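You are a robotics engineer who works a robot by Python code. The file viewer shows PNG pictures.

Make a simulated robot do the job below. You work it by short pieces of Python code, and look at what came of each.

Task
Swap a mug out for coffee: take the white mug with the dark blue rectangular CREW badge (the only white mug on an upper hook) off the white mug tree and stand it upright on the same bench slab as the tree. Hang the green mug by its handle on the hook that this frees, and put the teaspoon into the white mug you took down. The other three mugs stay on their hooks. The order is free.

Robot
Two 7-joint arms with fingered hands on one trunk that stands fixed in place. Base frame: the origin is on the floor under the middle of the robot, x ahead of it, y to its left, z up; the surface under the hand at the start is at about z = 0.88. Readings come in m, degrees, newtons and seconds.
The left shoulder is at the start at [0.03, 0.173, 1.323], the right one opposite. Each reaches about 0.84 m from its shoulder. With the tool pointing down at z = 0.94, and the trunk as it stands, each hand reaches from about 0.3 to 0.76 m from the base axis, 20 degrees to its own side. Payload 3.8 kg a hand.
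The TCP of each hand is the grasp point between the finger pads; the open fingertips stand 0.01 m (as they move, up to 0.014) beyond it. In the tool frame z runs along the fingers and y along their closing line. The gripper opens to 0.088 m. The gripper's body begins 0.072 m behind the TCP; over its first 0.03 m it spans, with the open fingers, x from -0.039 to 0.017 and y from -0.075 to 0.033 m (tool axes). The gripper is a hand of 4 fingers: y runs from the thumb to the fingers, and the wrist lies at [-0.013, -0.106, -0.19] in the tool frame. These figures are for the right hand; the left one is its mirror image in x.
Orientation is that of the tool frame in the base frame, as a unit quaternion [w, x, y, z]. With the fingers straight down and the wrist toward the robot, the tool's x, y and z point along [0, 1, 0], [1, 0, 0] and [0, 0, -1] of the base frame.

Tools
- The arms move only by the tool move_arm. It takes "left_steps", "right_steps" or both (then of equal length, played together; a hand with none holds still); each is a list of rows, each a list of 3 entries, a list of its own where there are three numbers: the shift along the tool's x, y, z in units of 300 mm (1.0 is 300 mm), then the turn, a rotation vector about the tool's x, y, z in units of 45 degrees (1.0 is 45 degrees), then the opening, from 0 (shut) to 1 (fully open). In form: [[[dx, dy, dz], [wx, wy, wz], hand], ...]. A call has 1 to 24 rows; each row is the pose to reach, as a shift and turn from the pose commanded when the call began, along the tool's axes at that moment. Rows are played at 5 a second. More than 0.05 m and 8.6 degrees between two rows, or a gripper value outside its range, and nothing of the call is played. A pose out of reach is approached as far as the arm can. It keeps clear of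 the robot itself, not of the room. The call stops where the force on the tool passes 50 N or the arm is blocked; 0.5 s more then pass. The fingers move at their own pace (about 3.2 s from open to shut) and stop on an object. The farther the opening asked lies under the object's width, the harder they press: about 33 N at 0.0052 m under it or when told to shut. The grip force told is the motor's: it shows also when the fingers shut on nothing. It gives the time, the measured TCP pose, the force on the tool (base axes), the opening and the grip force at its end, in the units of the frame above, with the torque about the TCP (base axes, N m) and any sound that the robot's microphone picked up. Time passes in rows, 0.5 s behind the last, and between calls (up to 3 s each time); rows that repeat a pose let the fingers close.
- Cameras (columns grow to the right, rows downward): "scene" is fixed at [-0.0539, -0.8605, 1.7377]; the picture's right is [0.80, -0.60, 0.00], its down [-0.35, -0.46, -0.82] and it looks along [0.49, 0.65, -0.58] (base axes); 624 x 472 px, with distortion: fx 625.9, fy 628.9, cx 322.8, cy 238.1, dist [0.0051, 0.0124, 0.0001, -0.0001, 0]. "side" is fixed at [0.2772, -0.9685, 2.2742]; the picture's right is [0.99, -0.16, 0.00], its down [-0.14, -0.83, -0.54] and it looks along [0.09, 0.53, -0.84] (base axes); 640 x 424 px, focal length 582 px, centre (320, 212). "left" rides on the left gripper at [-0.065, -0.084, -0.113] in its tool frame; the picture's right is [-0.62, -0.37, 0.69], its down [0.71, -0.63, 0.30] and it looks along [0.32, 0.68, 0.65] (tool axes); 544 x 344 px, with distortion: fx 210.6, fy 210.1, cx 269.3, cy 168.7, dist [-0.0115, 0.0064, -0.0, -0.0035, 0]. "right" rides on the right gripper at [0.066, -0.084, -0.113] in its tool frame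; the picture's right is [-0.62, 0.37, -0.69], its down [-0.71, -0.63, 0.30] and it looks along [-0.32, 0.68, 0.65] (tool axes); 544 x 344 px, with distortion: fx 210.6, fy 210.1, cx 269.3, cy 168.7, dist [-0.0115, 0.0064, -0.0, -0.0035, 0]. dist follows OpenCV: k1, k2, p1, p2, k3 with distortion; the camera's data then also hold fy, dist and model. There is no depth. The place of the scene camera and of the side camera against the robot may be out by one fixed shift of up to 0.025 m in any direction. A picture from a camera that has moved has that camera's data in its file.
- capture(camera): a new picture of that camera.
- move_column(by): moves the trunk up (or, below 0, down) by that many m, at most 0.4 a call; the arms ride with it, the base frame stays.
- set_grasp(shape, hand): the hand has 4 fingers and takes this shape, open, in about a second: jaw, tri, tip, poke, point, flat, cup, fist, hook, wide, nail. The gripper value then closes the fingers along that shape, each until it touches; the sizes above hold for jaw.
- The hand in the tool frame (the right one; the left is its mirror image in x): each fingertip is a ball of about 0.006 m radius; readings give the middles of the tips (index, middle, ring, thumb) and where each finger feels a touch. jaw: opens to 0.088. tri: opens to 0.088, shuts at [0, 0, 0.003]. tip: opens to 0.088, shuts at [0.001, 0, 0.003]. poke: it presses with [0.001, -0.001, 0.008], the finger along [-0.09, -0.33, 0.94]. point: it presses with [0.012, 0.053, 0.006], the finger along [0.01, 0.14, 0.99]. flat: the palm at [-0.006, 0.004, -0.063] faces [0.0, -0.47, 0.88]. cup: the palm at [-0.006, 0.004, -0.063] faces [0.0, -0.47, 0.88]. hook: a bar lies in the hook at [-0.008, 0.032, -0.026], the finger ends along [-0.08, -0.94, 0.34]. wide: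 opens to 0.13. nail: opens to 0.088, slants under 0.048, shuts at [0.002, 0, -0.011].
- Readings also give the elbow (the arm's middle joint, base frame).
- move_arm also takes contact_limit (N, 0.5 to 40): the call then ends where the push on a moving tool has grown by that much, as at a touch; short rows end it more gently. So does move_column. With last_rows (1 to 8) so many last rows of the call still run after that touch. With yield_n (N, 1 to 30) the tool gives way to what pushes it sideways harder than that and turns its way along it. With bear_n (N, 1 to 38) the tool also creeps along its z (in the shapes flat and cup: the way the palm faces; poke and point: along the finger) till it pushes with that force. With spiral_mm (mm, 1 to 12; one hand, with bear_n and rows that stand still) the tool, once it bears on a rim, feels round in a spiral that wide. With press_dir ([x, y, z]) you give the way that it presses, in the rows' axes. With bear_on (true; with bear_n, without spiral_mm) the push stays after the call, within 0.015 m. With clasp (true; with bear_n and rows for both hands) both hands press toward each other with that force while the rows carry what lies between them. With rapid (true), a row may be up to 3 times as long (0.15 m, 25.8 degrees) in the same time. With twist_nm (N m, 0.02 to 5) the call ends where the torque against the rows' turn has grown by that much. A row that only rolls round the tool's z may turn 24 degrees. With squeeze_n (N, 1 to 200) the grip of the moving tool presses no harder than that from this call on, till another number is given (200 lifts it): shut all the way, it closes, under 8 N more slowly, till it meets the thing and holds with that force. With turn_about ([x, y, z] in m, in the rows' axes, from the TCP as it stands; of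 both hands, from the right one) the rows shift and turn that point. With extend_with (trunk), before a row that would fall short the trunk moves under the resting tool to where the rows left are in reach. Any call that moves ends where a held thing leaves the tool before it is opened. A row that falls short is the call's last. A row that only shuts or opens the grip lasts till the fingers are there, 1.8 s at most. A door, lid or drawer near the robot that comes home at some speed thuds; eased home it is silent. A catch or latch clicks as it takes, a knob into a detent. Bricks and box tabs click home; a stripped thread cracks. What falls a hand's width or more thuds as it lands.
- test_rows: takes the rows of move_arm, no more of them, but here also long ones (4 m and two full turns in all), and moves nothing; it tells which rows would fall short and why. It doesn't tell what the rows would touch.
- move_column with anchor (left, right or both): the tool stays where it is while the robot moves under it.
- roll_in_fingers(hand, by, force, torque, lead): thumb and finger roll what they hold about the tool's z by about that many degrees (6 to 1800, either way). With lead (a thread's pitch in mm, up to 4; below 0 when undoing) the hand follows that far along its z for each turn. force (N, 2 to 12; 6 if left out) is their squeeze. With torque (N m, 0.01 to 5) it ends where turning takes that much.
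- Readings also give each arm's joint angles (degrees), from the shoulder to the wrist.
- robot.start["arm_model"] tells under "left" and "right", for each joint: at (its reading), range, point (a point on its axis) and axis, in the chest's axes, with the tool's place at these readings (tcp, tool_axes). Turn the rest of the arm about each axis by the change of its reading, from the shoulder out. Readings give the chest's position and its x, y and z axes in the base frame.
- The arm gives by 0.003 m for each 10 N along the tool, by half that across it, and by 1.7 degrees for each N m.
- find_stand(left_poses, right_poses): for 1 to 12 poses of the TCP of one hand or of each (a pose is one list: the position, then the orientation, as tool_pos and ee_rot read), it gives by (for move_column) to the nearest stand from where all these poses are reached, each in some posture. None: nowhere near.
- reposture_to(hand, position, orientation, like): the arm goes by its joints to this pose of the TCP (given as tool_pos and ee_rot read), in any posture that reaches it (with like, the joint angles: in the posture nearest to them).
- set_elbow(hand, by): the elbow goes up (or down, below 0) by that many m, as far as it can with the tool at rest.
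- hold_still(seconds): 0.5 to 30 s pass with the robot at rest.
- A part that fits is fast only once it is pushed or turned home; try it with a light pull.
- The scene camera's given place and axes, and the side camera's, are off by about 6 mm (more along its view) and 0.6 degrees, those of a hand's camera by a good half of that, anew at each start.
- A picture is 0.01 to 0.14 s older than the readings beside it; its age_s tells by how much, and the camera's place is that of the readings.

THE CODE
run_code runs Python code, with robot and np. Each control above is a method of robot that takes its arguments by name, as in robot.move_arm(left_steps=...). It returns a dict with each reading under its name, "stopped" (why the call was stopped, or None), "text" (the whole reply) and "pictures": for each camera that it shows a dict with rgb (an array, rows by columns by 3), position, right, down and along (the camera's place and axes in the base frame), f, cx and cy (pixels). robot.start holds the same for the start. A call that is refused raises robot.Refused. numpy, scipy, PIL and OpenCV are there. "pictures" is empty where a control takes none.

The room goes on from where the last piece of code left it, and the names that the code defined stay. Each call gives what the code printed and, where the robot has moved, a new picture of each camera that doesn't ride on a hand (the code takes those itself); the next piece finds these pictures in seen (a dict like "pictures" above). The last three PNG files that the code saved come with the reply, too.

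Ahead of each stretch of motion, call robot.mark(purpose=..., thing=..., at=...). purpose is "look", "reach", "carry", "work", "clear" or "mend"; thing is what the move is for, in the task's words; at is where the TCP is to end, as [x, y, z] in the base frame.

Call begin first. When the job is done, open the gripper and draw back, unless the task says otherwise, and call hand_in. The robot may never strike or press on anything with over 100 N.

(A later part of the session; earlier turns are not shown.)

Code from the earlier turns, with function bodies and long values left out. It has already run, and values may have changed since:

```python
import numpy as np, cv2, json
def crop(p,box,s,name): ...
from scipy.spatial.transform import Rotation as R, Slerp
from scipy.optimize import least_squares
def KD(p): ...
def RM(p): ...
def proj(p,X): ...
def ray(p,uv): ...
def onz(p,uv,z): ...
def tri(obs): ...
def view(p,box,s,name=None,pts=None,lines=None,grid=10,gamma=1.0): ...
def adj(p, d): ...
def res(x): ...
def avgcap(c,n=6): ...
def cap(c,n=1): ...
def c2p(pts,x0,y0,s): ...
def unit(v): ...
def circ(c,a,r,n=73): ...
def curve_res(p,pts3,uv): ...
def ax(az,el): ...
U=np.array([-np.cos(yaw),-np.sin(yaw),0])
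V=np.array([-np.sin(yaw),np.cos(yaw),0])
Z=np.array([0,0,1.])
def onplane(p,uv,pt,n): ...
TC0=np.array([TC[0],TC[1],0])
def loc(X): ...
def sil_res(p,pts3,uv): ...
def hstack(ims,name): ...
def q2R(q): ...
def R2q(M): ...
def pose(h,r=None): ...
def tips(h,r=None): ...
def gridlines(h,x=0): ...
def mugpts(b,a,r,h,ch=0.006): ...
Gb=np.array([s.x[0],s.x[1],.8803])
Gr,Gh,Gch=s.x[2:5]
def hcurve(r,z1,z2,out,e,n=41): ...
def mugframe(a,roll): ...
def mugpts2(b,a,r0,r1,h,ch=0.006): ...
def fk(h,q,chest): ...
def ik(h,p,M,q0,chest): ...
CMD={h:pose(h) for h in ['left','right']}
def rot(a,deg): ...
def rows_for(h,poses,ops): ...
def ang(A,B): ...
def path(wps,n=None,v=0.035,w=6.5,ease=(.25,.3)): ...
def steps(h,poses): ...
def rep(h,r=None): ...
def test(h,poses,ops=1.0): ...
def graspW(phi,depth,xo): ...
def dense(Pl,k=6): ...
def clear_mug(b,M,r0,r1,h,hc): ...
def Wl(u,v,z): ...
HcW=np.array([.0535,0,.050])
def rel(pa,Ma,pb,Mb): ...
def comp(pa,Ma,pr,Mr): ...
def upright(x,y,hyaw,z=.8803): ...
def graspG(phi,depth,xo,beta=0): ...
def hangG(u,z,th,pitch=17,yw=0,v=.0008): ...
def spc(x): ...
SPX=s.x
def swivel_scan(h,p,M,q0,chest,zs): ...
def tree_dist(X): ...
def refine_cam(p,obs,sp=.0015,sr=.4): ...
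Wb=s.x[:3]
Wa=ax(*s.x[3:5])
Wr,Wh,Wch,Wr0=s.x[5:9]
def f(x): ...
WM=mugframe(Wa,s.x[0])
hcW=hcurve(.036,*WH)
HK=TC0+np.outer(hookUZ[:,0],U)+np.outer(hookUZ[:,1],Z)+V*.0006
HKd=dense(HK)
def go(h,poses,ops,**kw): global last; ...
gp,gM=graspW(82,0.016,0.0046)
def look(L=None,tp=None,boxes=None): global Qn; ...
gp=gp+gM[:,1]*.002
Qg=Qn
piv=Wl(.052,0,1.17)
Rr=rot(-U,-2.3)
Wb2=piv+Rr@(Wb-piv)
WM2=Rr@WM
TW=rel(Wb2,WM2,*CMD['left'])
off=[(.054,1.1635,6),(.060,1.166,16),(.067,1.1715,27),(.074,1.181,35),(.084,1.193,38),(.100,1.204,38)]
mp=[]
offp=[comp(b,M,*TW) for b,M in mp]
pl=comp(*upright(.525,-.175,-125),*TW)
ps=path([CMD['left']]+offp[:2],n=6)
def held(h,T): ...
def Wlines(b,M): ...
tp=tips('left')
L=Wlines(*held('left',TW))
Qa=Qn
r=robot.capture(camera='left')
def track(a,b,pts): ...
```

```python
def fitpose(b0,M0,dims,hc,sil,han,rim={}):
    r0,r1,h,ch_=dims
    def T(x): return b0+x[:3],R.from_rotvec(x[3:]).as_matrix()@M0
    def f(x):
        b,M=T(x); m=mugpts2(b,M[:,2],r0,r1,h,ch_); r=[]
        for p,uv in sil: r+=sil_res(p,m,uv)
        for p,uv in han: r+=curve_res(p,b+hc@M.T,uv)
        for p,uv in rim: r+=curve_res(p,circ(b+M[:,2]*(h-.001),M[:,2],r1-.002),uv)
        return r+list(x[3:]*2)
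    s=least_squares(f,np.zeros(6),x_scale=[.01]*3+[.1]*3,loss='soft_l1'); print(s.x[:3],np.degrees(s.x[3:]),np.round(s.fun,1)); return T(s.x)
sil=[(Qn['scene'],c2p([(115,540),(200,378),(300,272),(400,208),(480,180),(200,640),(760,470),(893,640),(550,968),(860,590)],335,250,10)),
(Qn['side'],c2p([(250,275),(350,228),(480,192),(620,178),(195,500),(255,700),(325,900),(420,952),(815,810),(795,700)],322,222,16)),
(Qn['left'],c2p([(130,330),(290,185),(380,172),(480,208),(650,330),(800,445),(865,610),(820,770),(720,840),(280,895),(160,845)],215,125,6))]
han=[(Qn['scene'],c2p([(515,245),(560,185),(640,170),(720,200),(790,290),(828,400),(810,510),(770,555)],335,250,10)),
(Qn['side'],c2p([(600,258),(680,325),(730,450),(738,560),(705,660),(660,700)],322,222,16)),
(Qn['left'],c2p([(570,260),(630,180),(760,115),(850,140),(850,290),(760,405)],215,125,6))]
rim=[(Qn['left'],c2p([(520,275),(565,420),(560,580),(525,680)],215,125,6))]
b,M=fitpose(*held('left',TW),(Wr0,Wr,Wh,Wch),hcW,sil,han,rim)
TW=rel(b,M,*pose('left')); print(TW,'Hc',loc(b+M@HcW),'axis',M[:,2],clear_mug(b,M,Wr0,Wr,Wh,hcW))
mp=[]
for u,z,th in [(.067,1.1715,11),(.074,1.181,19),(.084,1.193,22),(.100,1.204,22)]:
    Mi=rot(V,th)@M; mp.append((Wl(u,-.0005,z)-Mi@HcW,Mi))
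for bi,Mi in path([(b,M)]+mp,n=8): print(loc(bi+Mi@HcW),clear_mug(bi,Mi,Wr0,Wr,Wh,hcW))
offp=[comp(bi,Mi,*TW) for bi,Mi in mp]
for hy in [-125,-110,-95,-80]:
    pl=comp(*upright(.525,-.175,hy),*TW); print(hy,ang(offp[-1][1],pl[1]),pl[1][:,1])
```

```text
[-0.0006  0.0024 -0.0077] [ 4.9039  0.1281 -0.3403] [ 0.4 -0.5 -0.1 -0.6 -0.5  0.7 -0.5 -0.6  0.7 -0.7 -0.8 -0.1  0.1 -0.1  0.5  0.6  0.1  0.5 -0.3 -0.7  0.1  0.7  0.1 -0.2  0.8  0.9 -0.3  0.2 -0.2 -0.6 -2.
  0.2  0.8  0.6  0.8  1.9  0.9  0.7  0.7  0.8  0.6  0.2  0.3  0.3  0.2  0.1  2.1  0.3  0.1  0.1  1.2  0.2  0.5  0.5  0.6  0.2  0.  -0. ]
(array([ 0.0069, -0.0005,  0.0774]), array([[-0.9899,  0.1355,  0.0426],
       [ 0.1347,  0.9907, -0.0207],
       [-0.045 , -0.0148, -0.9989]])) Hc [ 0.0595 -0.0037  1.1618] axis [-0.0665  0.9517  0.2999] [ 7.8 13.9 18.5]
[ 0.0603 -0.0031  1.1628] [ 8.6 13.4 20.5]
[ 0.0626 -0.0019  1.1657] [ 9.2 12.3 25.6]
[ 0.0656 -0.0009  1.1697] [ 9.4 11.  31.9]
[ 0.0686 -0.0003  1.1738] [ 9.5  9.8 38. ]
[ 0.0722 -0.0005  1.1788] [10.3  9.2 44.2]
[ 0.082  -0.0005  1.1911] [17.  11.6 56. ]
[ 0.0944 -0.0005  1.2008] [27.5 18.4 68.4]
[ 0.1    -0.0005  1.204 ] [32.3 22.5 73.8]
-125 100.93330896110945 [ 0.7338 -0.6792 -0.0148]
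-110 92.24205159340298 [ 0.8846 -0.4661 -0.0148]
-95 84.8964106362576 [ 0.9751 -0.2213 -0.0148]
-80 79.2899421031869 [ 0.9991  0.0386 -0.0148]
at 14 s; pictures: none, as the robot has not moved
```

```python
WP=upright(.53,-.168,-120); pl=comp(*WP,*TW)
robot.mark(purpose='carry',thing='white CREW mug',at=pl[0].tolist())
def sl(A,B,t): return Slerp([0,1],R.from_matrix([A,B]))(t).as_matrix()
Mo=offp[-1][1]
carry=[(np.array([.388,-.29,1.175]),sl(Mo,pl[1],.25)),(np.array([.465,-.19,1.08]),sl(Mo,pl[1],.8)),(pl[0]+Z*.045,pl[1]),(pl[0]+Z*.014,pl[1])]
# obstacles: the lower mugs as rotated copies of the white one
def copy_mug(deg,flip):
    pts=np.vstack([circ(Wb+Wa*Wh*t,Wa,.042,25) for t in np.linspace(-.05,1.05,6)]+[Wb+hcW@WM.T,HKd]); l=loc(pts)
    if flip: l[:,1]*=-1
    X=np.outer(l[:,0],U)+np.outer(l[:,1],V)+np.outer(l[:,2]-.103,Z); return TC0+X@rot(Z,deg).T
obN=copy_mug(-90,False); obS=copy_mug(90,False)
post=np.array([Wl(u,v,z) for u in (-.02,0,.02) for v in (-.02,0,.02) for z in np.linspace(.9,1.26,30)]+[Wl(u,v,z) for u in (-.03,0,.03) for v in (-.03,0,.03) for z in (1.225,1.245)])
basep=np.array([Wl(u,v,.897) for u in np.linspace(-.097,.097,12) for v in np.linspace(-.097,.097,12)])
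obG=np.vstack([circ(Gb+Z*Gh,Z,Gr),circ(Gb+Z*Gh/2,Z,Gr)])
def mugcloud(b,M,hc,r=.04,h=.092): return np.vstack([circ(b+M[:,2]*h*t,M[:,2],r,19) for t in np.linspace(0,1,4)]+[b+hc[::3]@M.T])
from scipy.spatial import cKDTree
def mind(A,B): return round(cKDTree(B).query(A)[0].min(),3)
ps=path([offp[-1]]+carry,v=.028,w=6.5)
for p,Mt in ps:
    Mm=Mt@TW[1].T; cl=mugcloud(p-Mm@TW[0],Mm,hcW); print(p,[mind(cl,o) for o in (HKd,obN,post,basep,obG)])
test('left',offp[-1:]+ps[:23],0)
ps1=path([CMD['left']]+offp,n=9); print(steps('left',ps1))
r=go('left',ps1,0,contact_limit=6)
look(); tp=tips('left'); L=Wlines(*held('left',TW))
view(Qn['left'],(180,40,480,344),3,'a.png',pts=tp,grid=20,lines=L)
view(Qn['scene'],(300,200,500,400),5,'b.png',lines=L,pts=np.vstack([obN[::3],obS[::3]]))
```

```text
[ 0.3863 -0.3465  1.1776] [np.float64(0.029), np.float64(0.113), np.float64(0.059), np.float64(0.22), np.float64(0.229)]
[ 0.3864 -0.3406  1.1775] [np.float64(0.03), np.float64(0.111), np.float64(0.06), np.float64(0.218), np.float64(0.225)]
[ 0.3865 -0.3317  1.1773] [np.float64(0.03), np.float64(0.109), np.float64(0.063), np.float64(0.215), np.float64(0.218)]
[ 0.3868 -0.3201  1.1769] [np.float64(0.034), np.float64(0.106), np.float64(0.064), np.float64(0.211), np.float64(0.211)]
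[ 0.3872 -0.3061  1.1762] [np.float64(0.038), np.float64(0.101), np.float64(0.067), np.float64(0.206), np.float64(0.203)]
[ 0.3879 -0.2915  1.1751] [np.float64(0.044), np.float64(0.095), np.float64(0.073), np.float64(0.201), np.float64(0.195)]
[ 0.3899 -0.2775  1.1725] [np.float64(0.051), np.float64(0.088), np.float64(0.079), np.float64(0.194), np.float64(0.183)]
[ 0.3948 -0.2633  1.1664] [np.float64(0.06), np.float64(0.08), np.float64(0.085), np.float64(0.184), np.float64(0.165)]
[ 0.4022 -0.2492  1.1574] [np.float64(0.071), np.float64(0.072), np.float64(0.087), np.float64(0.174), np.float64(0.142)]
[ 0.4115 -0.2356  1.1459] [np.float64(0.084), np.float64(0.063), np.float64(0.09), np.float64(0.165), np.float64(0.118)]
[ 0.4224 -0.2228  1.1326] [np.float64(0.098), np.float64(0.057), np.float64(0.095), np.float64(0.156), np.float64(0.097)]
[ 0.4343 -0.2112  1.118 ] [np.float64(0.114), np.float64(0.051), np.float64(0.102), np.float64(0.147), np.float64(0.078)]
[ 0.4469 -0.2011  1.1025] [np.float64(0.13), np.float64(0.046), np.float64(0.106), np.float64(0.137), np.float64(0.062)]
[ 0.4596 -0.1929  1.0867] [np.float64(0.146), np.float64(0.046), np.float64(0.11), np.float64(0.126), np.float64(0.051)]
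[ 0.4742 -0.1864  1.0704] [np.float64(0.164), np.float64(0.05), np.float64(0.113), np.float64(0.113), np.float64(0.048)]
[ 0.4961 -0.1803  1.0504] [np.float64(0.186), np.float64(0.045), np.float64(0.117), np.float64(0.098), np.float64(0.059)]
[ 0.515  -0.176   1.0299] [np.float64(0.208), np.float64(0.047), np.float64(0.122), np.float64(0.085), np.float64(0.079)]
[ 0.5247 -0.174   1.0118] [np.float64(0.225), np.float64(0.049), np.float64(0.125), np.float64(0.076), np.float64(0.087)]
[ 0.5261 -0.1738  0.9968] [np.float64(0.235), np.float64(0.052), np.float64(0.125), np.float64(0.071), np.float64(0.089)]
[ 0.5261 -0.1738  0.9844] [np.float64(0.243), np.float64(0.055), np.float64(0.125), np.float64(0.066), np.float64(0.088)]
[ 0.5261 -0.1738  0.9759] [np.float64(0.249), np.float64(0.058), np.float64(0.125), np.float64(0.061), np.float64(0.088)]
[ 0.5261 -0.1738  0.9717] [np.float64(0.252), np.float64(0.06), np.float64(0.125), np.float64(0.059), np.float64(0.088)]
every row is in reach
left fingertips at the last pose, as now bent (base frame): [[0.554, -0.202, 0.967], [0.564, -0.191, 0.967], [0.571, -0.178, 0.969], [0.49, -0.146, 0.97]]
(9, np.float64(0.0192), np.float64(3.81))
t 17.8 stopped None pos [ 0.3861 -0.3491  1.1785] err mm [-0.2  0.2  0.9] deg 0.18
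  F [-0.3, 0.0, -2.0] T [0.12, -0.01, 0.02] w 0.0821 gf 24.8 q [-2.7, 92.3, 61.0, 103.9, 27.5, -52.5, 6.9] chest 1.3227
  tips [[-0.0049, 0.0398, 0.0042], [0.01, 0.0402, 0.0041], [0.0238, 0.0381, 0.0016], [0.0016, -0.0448, 0.0028]] {'left_touch': [[-0.0047, 0.0365, -0.0149], [0.0093, 0.0373, 0.0035], [0.0224, 0.0354, 0.0008], [0.0002, -0.0397, -0.0112]], "left joints allow a turn about the tool's z of": [360.0, -180.0]}
at 18 s; pictures: scene, side, a.png, b.png
```

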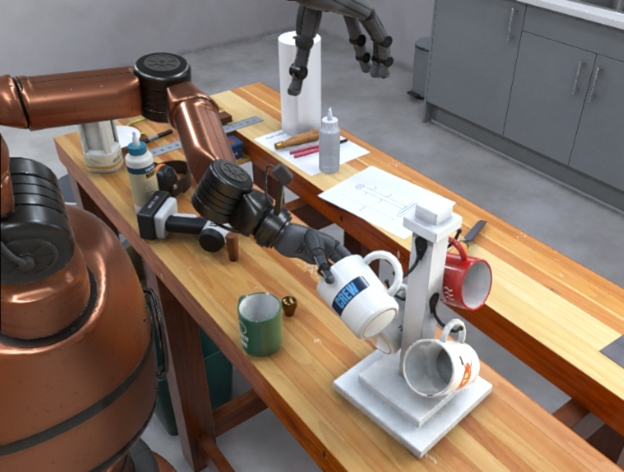

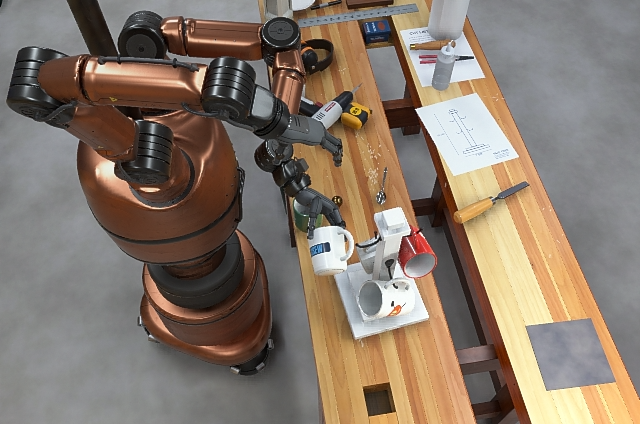

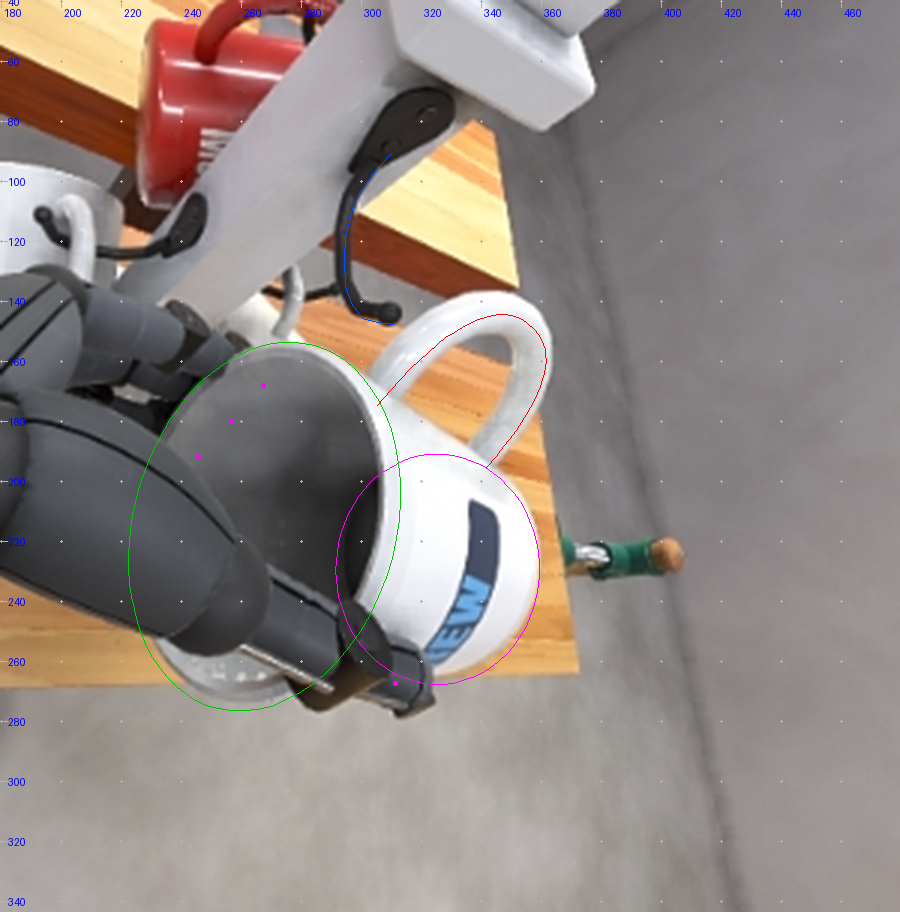

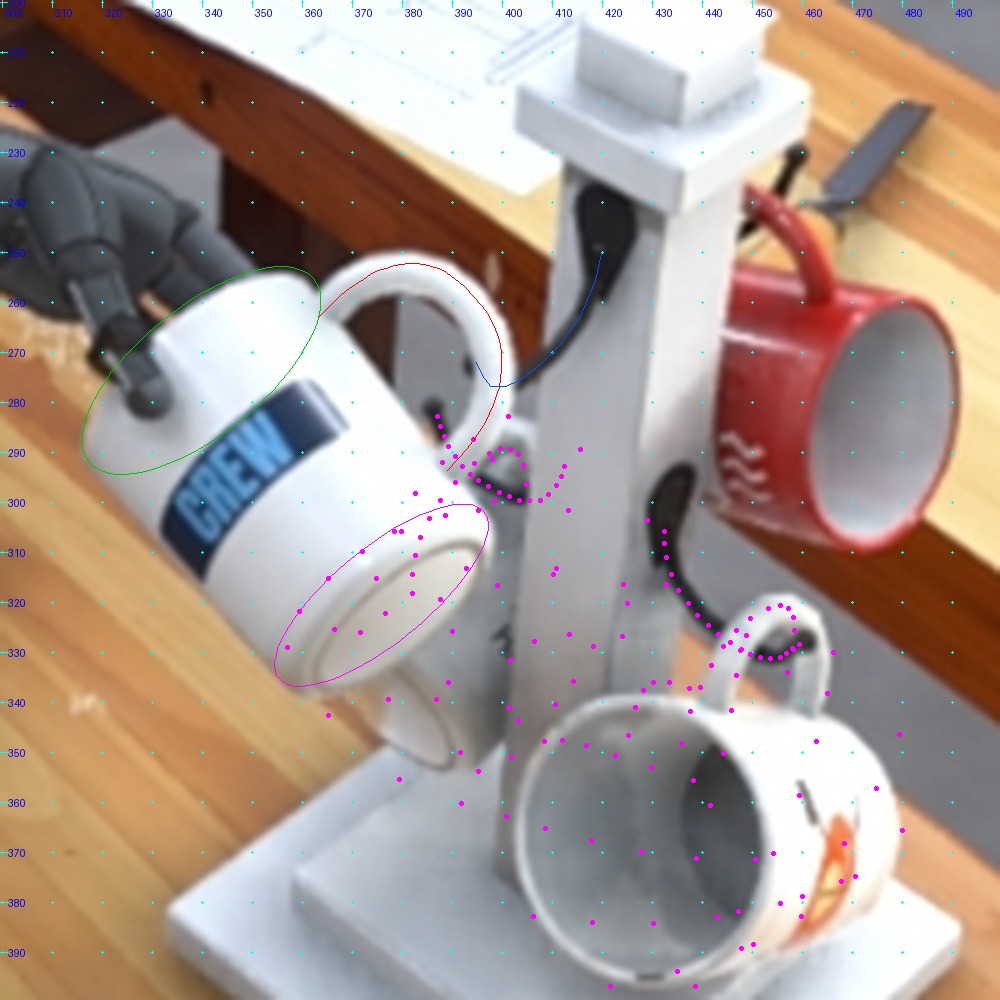

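```python
print(steps('left',ps))
r=go('left',ps,0)
look(); tp=tips('left'); L=Wlines(*held('left',TW))
view(Qn['left'],(180,40,480,344),3,'a.png',pts=tp,grid=20,lines=L[:3])
hstack([view(Qn['scene'],(295,235,395,345),7,lines=L[:3]),view(Qn['side'],(335,180,405,255),10,lines=L[:3])],'b.png')
```

```text
(22, np.float64(0.0302), np.float64(7.18))
t 22.6 stopped None pos [ 0.5267 -0.1732  0.9721] err mm [0.6 0.6 0.4] deg 0.2
  F [0.1, -0.6, -3.9] T [0.02, 0.0, 0.01] w 0.0819 gf 24.5 q [-20.8, 80.4, 5.7, 77.2, 65.9, -10.8, -89.1] chest 1.3236
  tips [[-0.0036, 0.0408, 0.0046], [0.01, 0.0402, 0.0041], [0.0238, 0.0381, 0.0016], [0.0012, -0.0467, 0.0008]] {'left_touch': [[-0.0038, 0.0351, -0.0144], [0.0085, 0.0375, 0.0028], [0.0217, 0.0352, 0.001], [0.0006, -0.0396, -0.0118]], "left joints allow a turn about the tool's z of": [70.0, -90.0]}
at 23 s; pictures: scene, side, a.png, b.png
```

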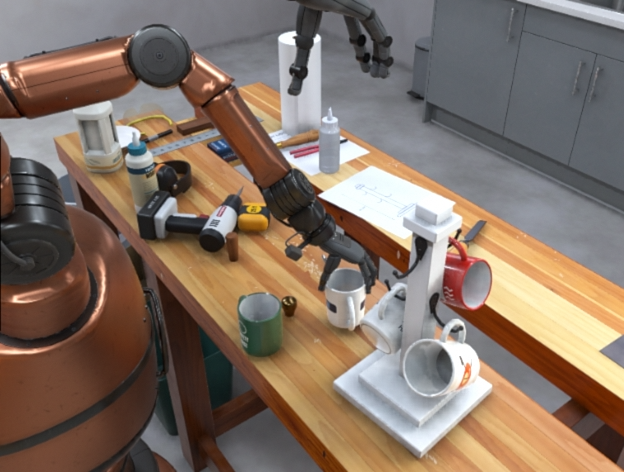

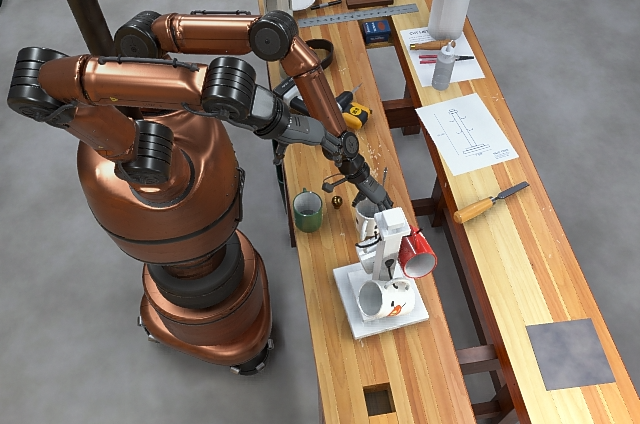

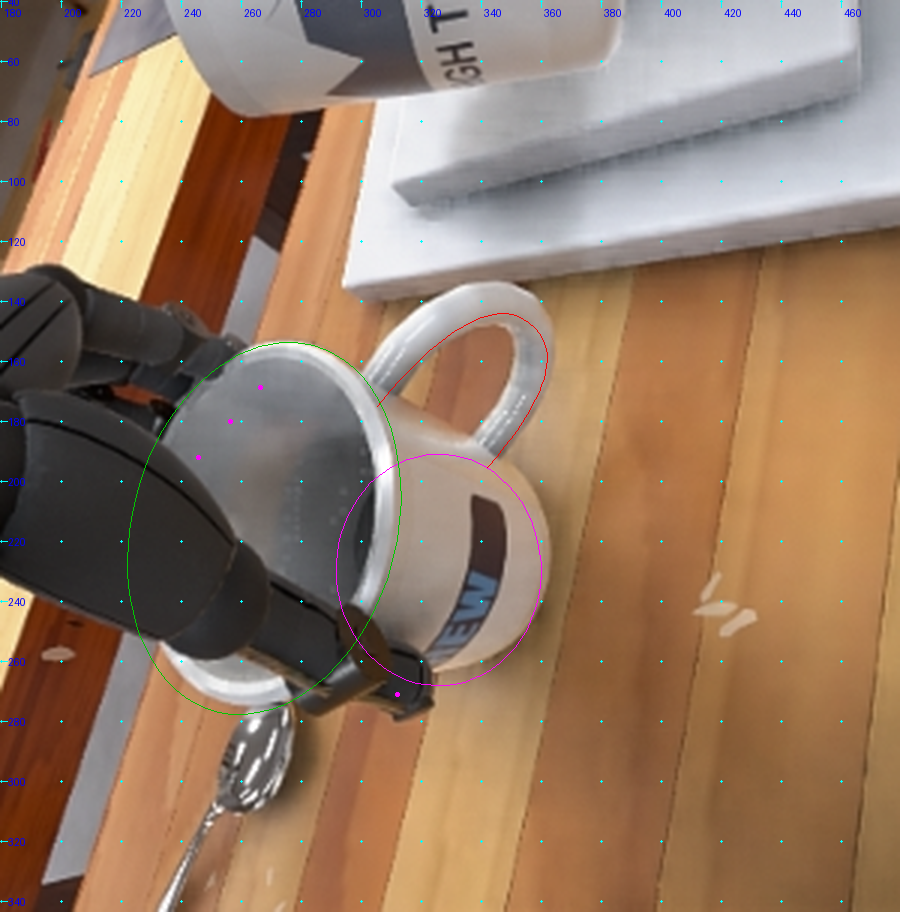

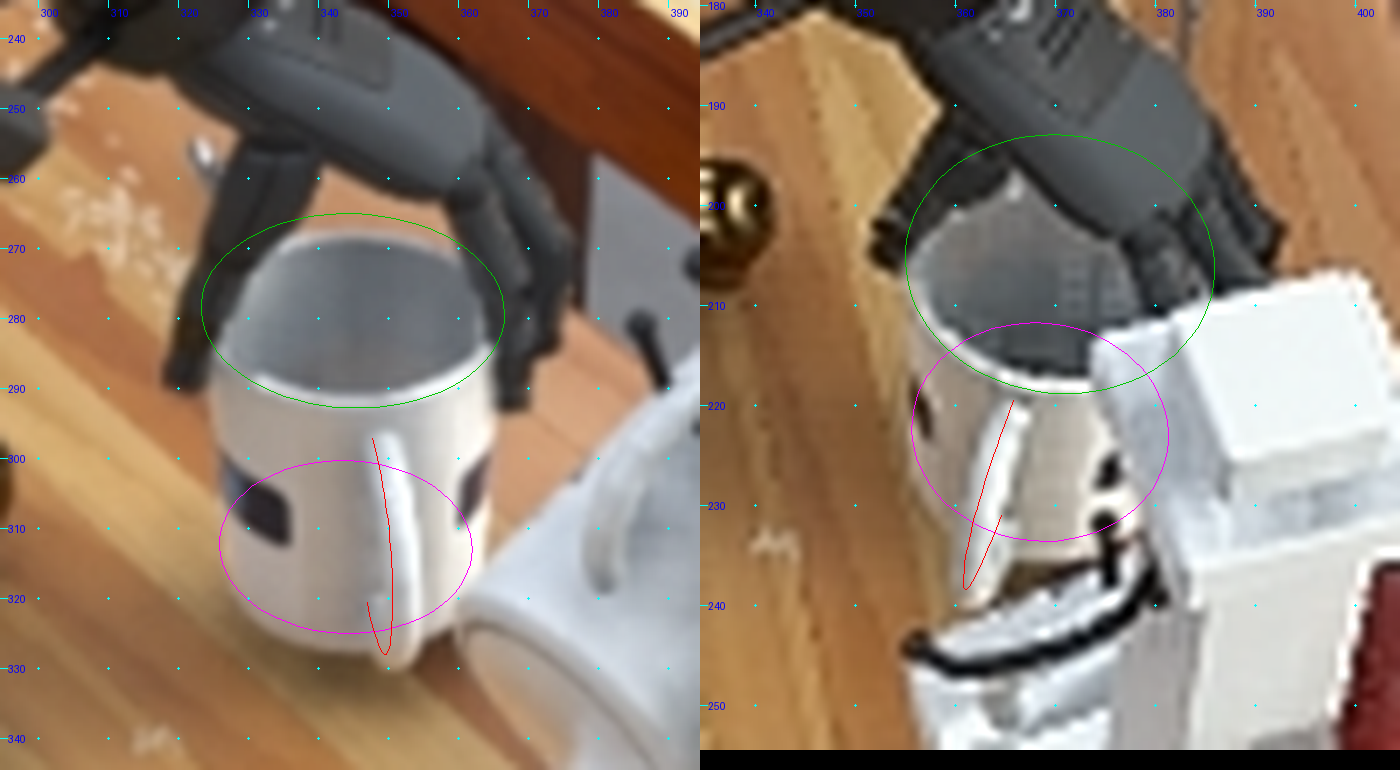

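```python
Mpl=rot(np.cross(Z,WP[1][:,0]),2.0)@pl[1]
p0=CMD['left'][0]
ps=[(p0-Z*d,sl(pl[1],Mpl,min(1,d/.008))) for d in [.004,.008,.011,.013,.015,.0165,.018,.0195]]
r=go('left',ps,0,contact_limit=4)
print(r['text'][:300]); print(held('left',TW)[0])
```

```text
t 24.7 stopped stopped in row 8 (left hand): the force on the tool changed by as much as was asked; the commanded pose now lies on the row's line, as far along as the tool got pos [ 0.5262 -0.1752  0.9576] err mm [ 0.1 -1.4  5.4] deg 0.12
  F [0.8, 0.4, -2.2] T [0.04, -0.01, 0.04] w 0.0819 gf 24.9 q [-20.4, 82.9, 6.8, 75.6, 64.5, -13.4, -89.6] chest 1.3239
  tips [[-0.0043, 0.0387, 0.0033], [0.01, 0.0402, 0.0041], [0.0233, 0.0364, 0.0007], [0.0006, -0.0469, 0.0022]] {'left_touch': [[-0.004, 0.0344, -0.0156], [0.0083, 0.0378, 0.004], [0.021, 0.0352, 0.0013], [0.0, -0.041, -0.0116]], "left joints allow a turn about the tool's z of": [60.0, -80.0], 'stopped in row 8 (left hand)': "the force on the tool changed by as much as was asked; the commanded pose now lies on the row's line, as far along as the tool got"}
CMD reset to measured
time_s: 24.7
left_tool_pos: [0.5262, -0.1752, 0.9576]
left_ee_rot: [-0.006, 0.897, 0.441, -0.009]
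left_force: [0.8, 0.4, -2.2]
left_torque: [0.04, -0.01, 0.04]
left_grip_width: 0.0819
left_grip_force: 24.9
left_shape: wide
left_fingertips: [[-0.0043, 0.0387, 0.0033], [0.01, 0.0402, 0.0041], [0.0233,
[ 0.5314 -0.1672  0.8805]
at 25 s; pictures: scene, side
```

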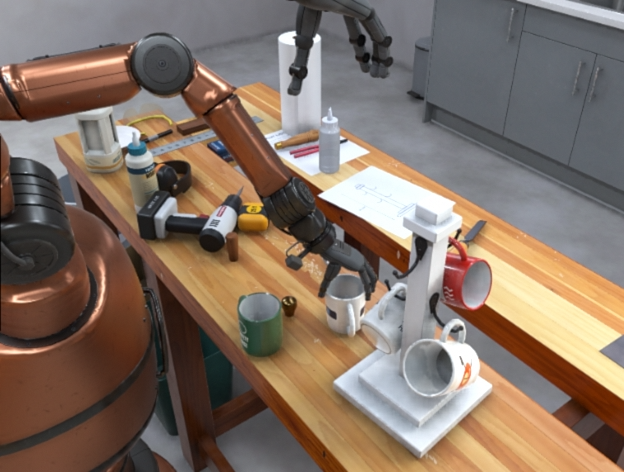

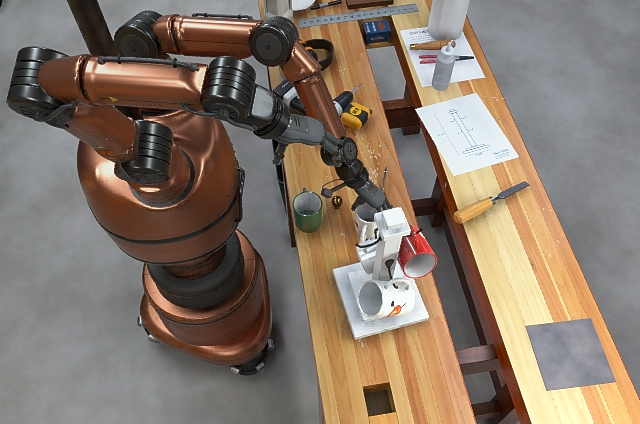

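```python
p0,M0=CMD['left']
up=(p0+Z*.045,M0)
robot.mark(purpose='clear',thing='white CREW mug',at=up[0].tolist())
ps=[(p0,M0)]+path([(p0,M0),up],n=4)
r=go('left',ps,.77)
look()
sd=np.array([np.cos(SPX[1]),np.sin(SPX[1]),0]); se=np.array([SPX[0],.0245,.8803])
sM=np.c_[-sd,np.cross(-Z,-sd),-Z]; sp=se+sd*.047; print(sp,sM)
L=Wlines(*WP)[:3]+[spc(SPX)]
view(Qn['left'],(160,100,440,344),4,'a.png',grid=20,lines=L)
hstack([view(Qn['scene'],(305,245,385,345),9),view(Qn['side'],(340,185,400,255),12)],'b.png')
view(Qn['right'],(70,110,160,190),10,'c.png')
for yw in [0,-20,-40,-60]:
    dM=rot(Z,yw)@sM@rot([0,1,0],60)
    print(yw,dM[:,0],dM[:,2])
    test('left',[(sp+Z*.06,sM),(sp,sM),(sp+Z*.1,sM),(np.array([.55,-.15,1.08]),dM),(np.array([.55,-.15,.975]),dM)],.3)
```

```text
t 26.7 stopped None pos [ 0.5247 -0.1744  1.0022] err mm [-1.5  0.8 -0.4] deg 0.19
  F [-0.9, -0.7, 0.5] T [0.01, -0.03, 0.02] w 0.1 gf 0.2 q [-25.2, 76.1, 2.2, 80.1, 73.8, -10.3, -93.1] chest 1.3239
  tips [[-0.0053, 0.0562, -0.0013], [0.0103, 0.0558, -0.0004], [0.023, 0.0562, -0.0034], [0.0, -0.056, -0.0023]] {"left joints allow a turn about the tool's z of": [70.0, -90.0]}
[ 0.6078 -0.0197  0.8803] [[ 0.3417  0.9398 -0.    ]
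 [ 0.9398 -0.3417 -0.    ]
 [-0.      0.     -1.    ]]
0 [0.1709 0.4699 0.866 ] [ 0.2959  0.8139 -0.5   ]
every row is in reach
left fingertips at the last pose, as now bent (base frame): [[0.601, -0.172, 0.971], [0.604, -0.163, 0.983], [0.607, -0.16, 0.996], [0.497, -0.131, 0.975]]
-20 [0.3213 0.3831 0.866 ] [ 0.5565  0.6636 -0.5   ]
every row is in reach
left fingertips at the last pose, as now bent (base frame): [[0.59, -0.188, 0.971], [0.596, -0.181, 0.983], [0.599, -0.179, 0.996], [0.506, -0.114, 0.975]]
-40 [0.4329 0.2501 0.866 ] [ 0.7499  0.4333 -0.5   ]
every row is in reach
left fingertips at the last pose, as now bent (base frame): [[0.574, -0.2, 0.971], [0.582, -0.195, 0.983], [0.586, -0.194, 0.996], [0.521, -0.101, 0.975]]
-60 [0.4924 0.087  0.866 ] [ 0.8528  0.1507 -0.5   ]
every row is in reach
left fingertips at the last pose, as now bent (base frame): [[0.556, -0.205, 0.971], [0.565, -0.203, 0.983], [0.569, -0.204, 0.996], [0.539, -0.094, 0.975]]
at 27 s; pictures: scene, side, a.png, b.png, c.png
```

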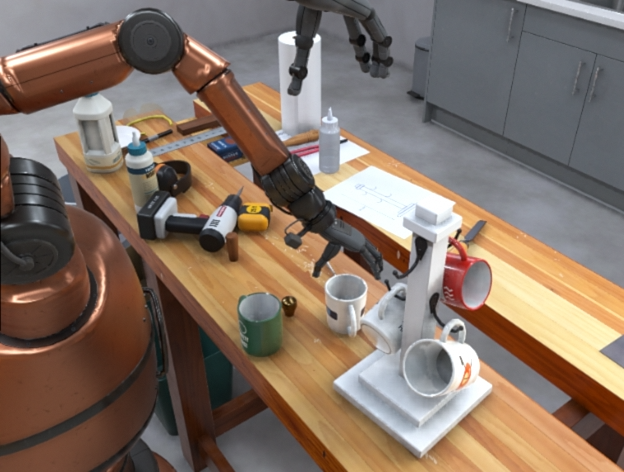

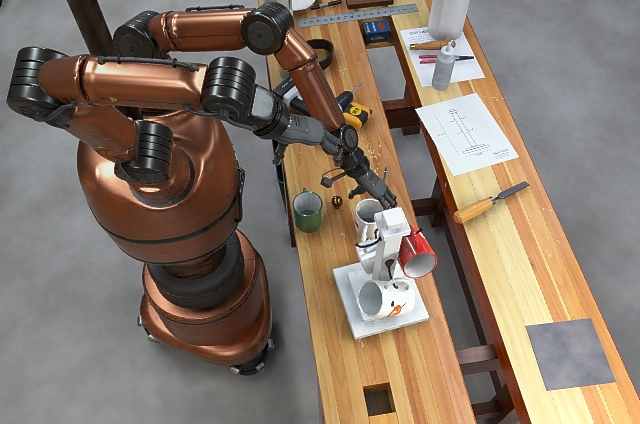

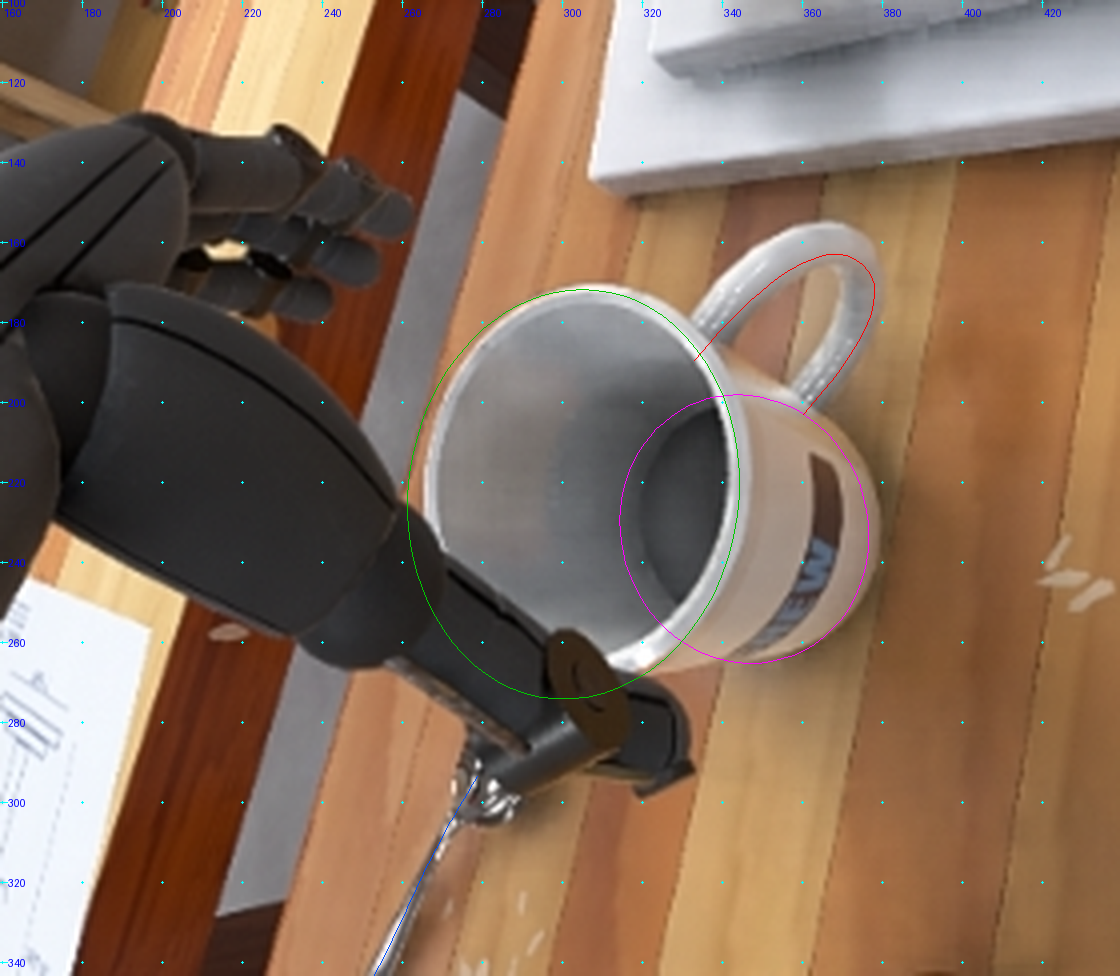

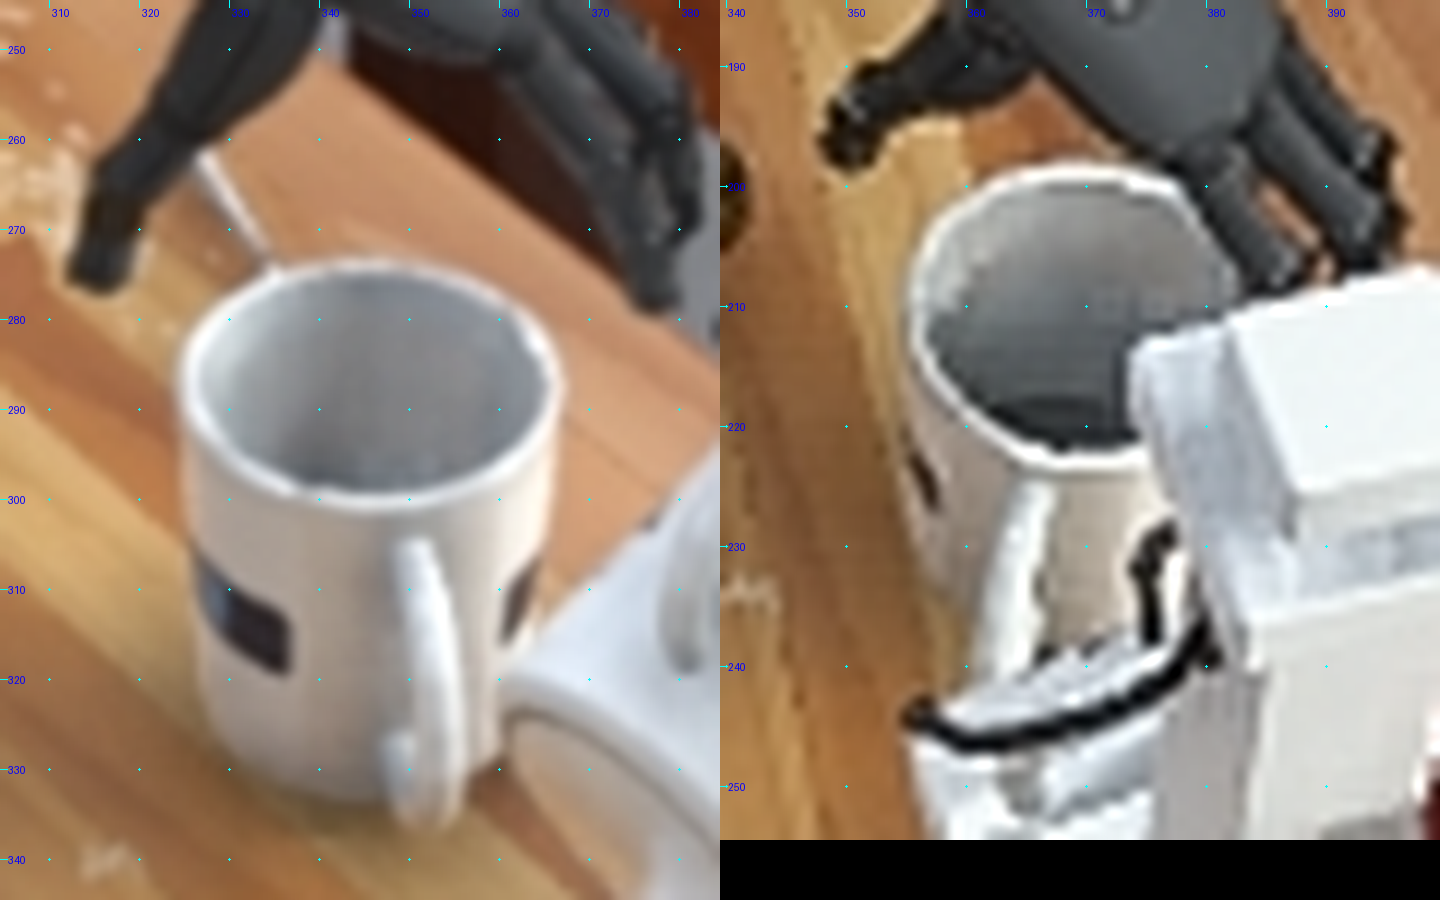

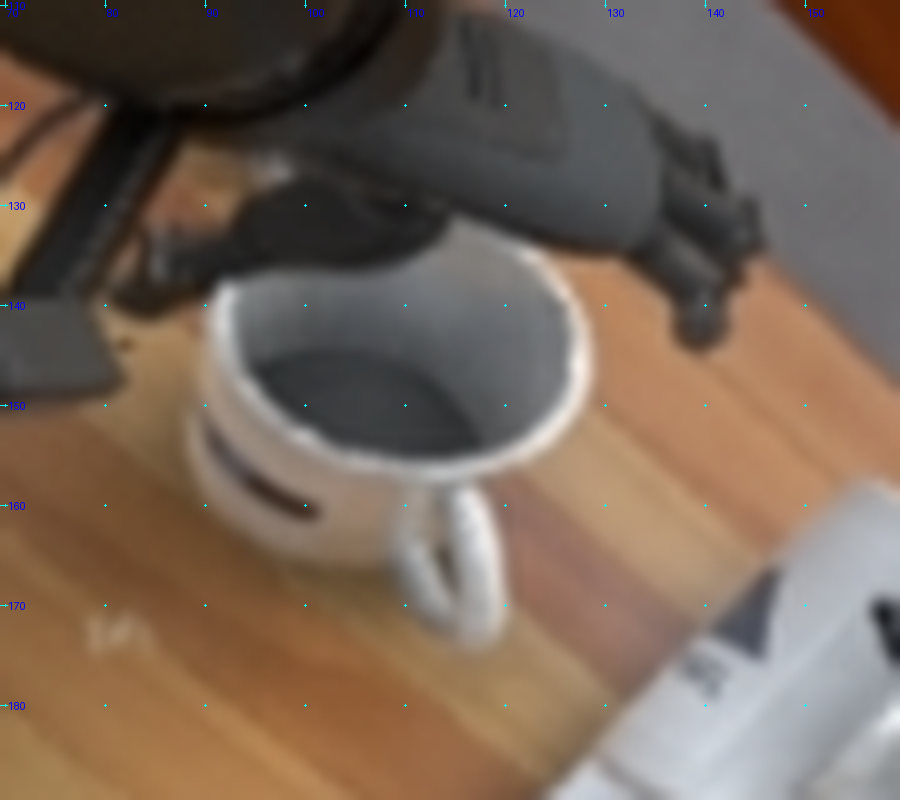

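```python
rs=[(Qn['scene'],c2p([(185,385),(240,298),(365,263),(490,298),(557,385),(510,465),(385,502),(250,472)],305,245,9)),
(Qn['side'],c2p([(915-720,300),(960-720,210),(1070-720,170),(1165-720,187),(960-720,405),(1080-720,460)],340,185,12)),
(Qn['right'],c2p([(222,310),(260,405),(350,458),(450,470),(550,430),(582,350),(540,268)],70,110,10))]
s=least_squares(lambda x:sum([curve_res(p,circ(x[:3],Z,x[3]),uv) for p,uv in rs],[]),[.53,-.168,.97,.037],x_scale=.01); print(s.x,np.round(s.fun,1)); WRIM=s.x[:3]
robot.mark(purpose='reach',thing='teaspoon',at=sp.tolist())
last=robot.set_grasp(shape='nail',hand='left'); rep('left')
p0,M0=CMD['left']
ps=path([(p0,M0),(np.array([.585,-.075,.995]),sl(M0,sM,.7)),(sp+Z*.065,sM),(sp+Z*.025,sM)],n=13); print(steps('left',ps))
wc=circ(WRIM,Z,.04)
print([mind(p+np.array([[0,y,.009] for y in np.linspace(-.056,.056,9)])@M.T,wc) for p,M in ps])
r=go('left',ps,.25)
look(); tp=tips('left')
view(Qn['left'],(180,110,420,344),5,'a.png',grid=20,lines=[spc(SPX)],pts=np.vstack([tp,[sp+Z*.0045]]))
hstack([view(Qn['scene'],(290,205,370,290),9,pts=tp),view(Qn['side'],(355,140,415,210),11,pts=tp)],'b.png')
```

```text
[ 0.5304 -0.1704  0.9673  0.0383] [0.2 0.  0.3 0.1 0.4 0.1 0.1 0.  0.  0.1 0.2 0.2 0.1 0.1 0.1 0.1 0.1 0.1 0.1 0.2 0.3]
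t 27.6 stopped None pos [ 0.5248 -0.1742  1.0021] err mm [-1.4  1.  -0.5] deg 0.19
  F [-0.3, -0.2, 0.6] T [0.0, -0.03, 0.0] w 0.082 gf 0.0 q [-25.2, 76.1, 2.2, 80.1, 73.9, -10.3, -93.2] chest 1.3239
  tips [[-0.0005, 0.0489, 0.0023], [0.0082, -0.0016, -0.0353], [0.0206, -0.0058, -0.041], [-0.0008, -0.0492, 0.001]] {}
(13, np.float64(0.0277), np.float64(2.6))
[np.float64(0.026), np.float64(0.026), np.float64(0.025), np.float64(0.031), np.float64(0.048), np.float64(0.067), np.float64(0.086), np.float64(0.108), np.float64(0.126), np.float64(0.134), np.float64(0.139), np.float64(0.144), np.float64(0.147)]
t 30.6 stopped None pos [ 0.6082 -0.02    0.9055] err mm [ 0.4 -0.3  0.2] deg 0.26
  F [0.2, -0.5, 0.2] T [0.02, 0.01, 0.01] w 0.022 gf 0.1 q [-2.8, 85.9, 6.4, 68.5, 51.9, -14.7, -79.4] chest 1.324
  tips [[-0.002, 0.0169, -0.0101], [0.0079, -0.0035, -0.0393], [0.0209, -0.0059, -0.0471], [-0.0007, -0.0179, -0.0106]] {"left joints allow a turn about the tool's z of": [60.0, -70.0]}
at 31 s; pictures: scene, side, a.png, b.png
```

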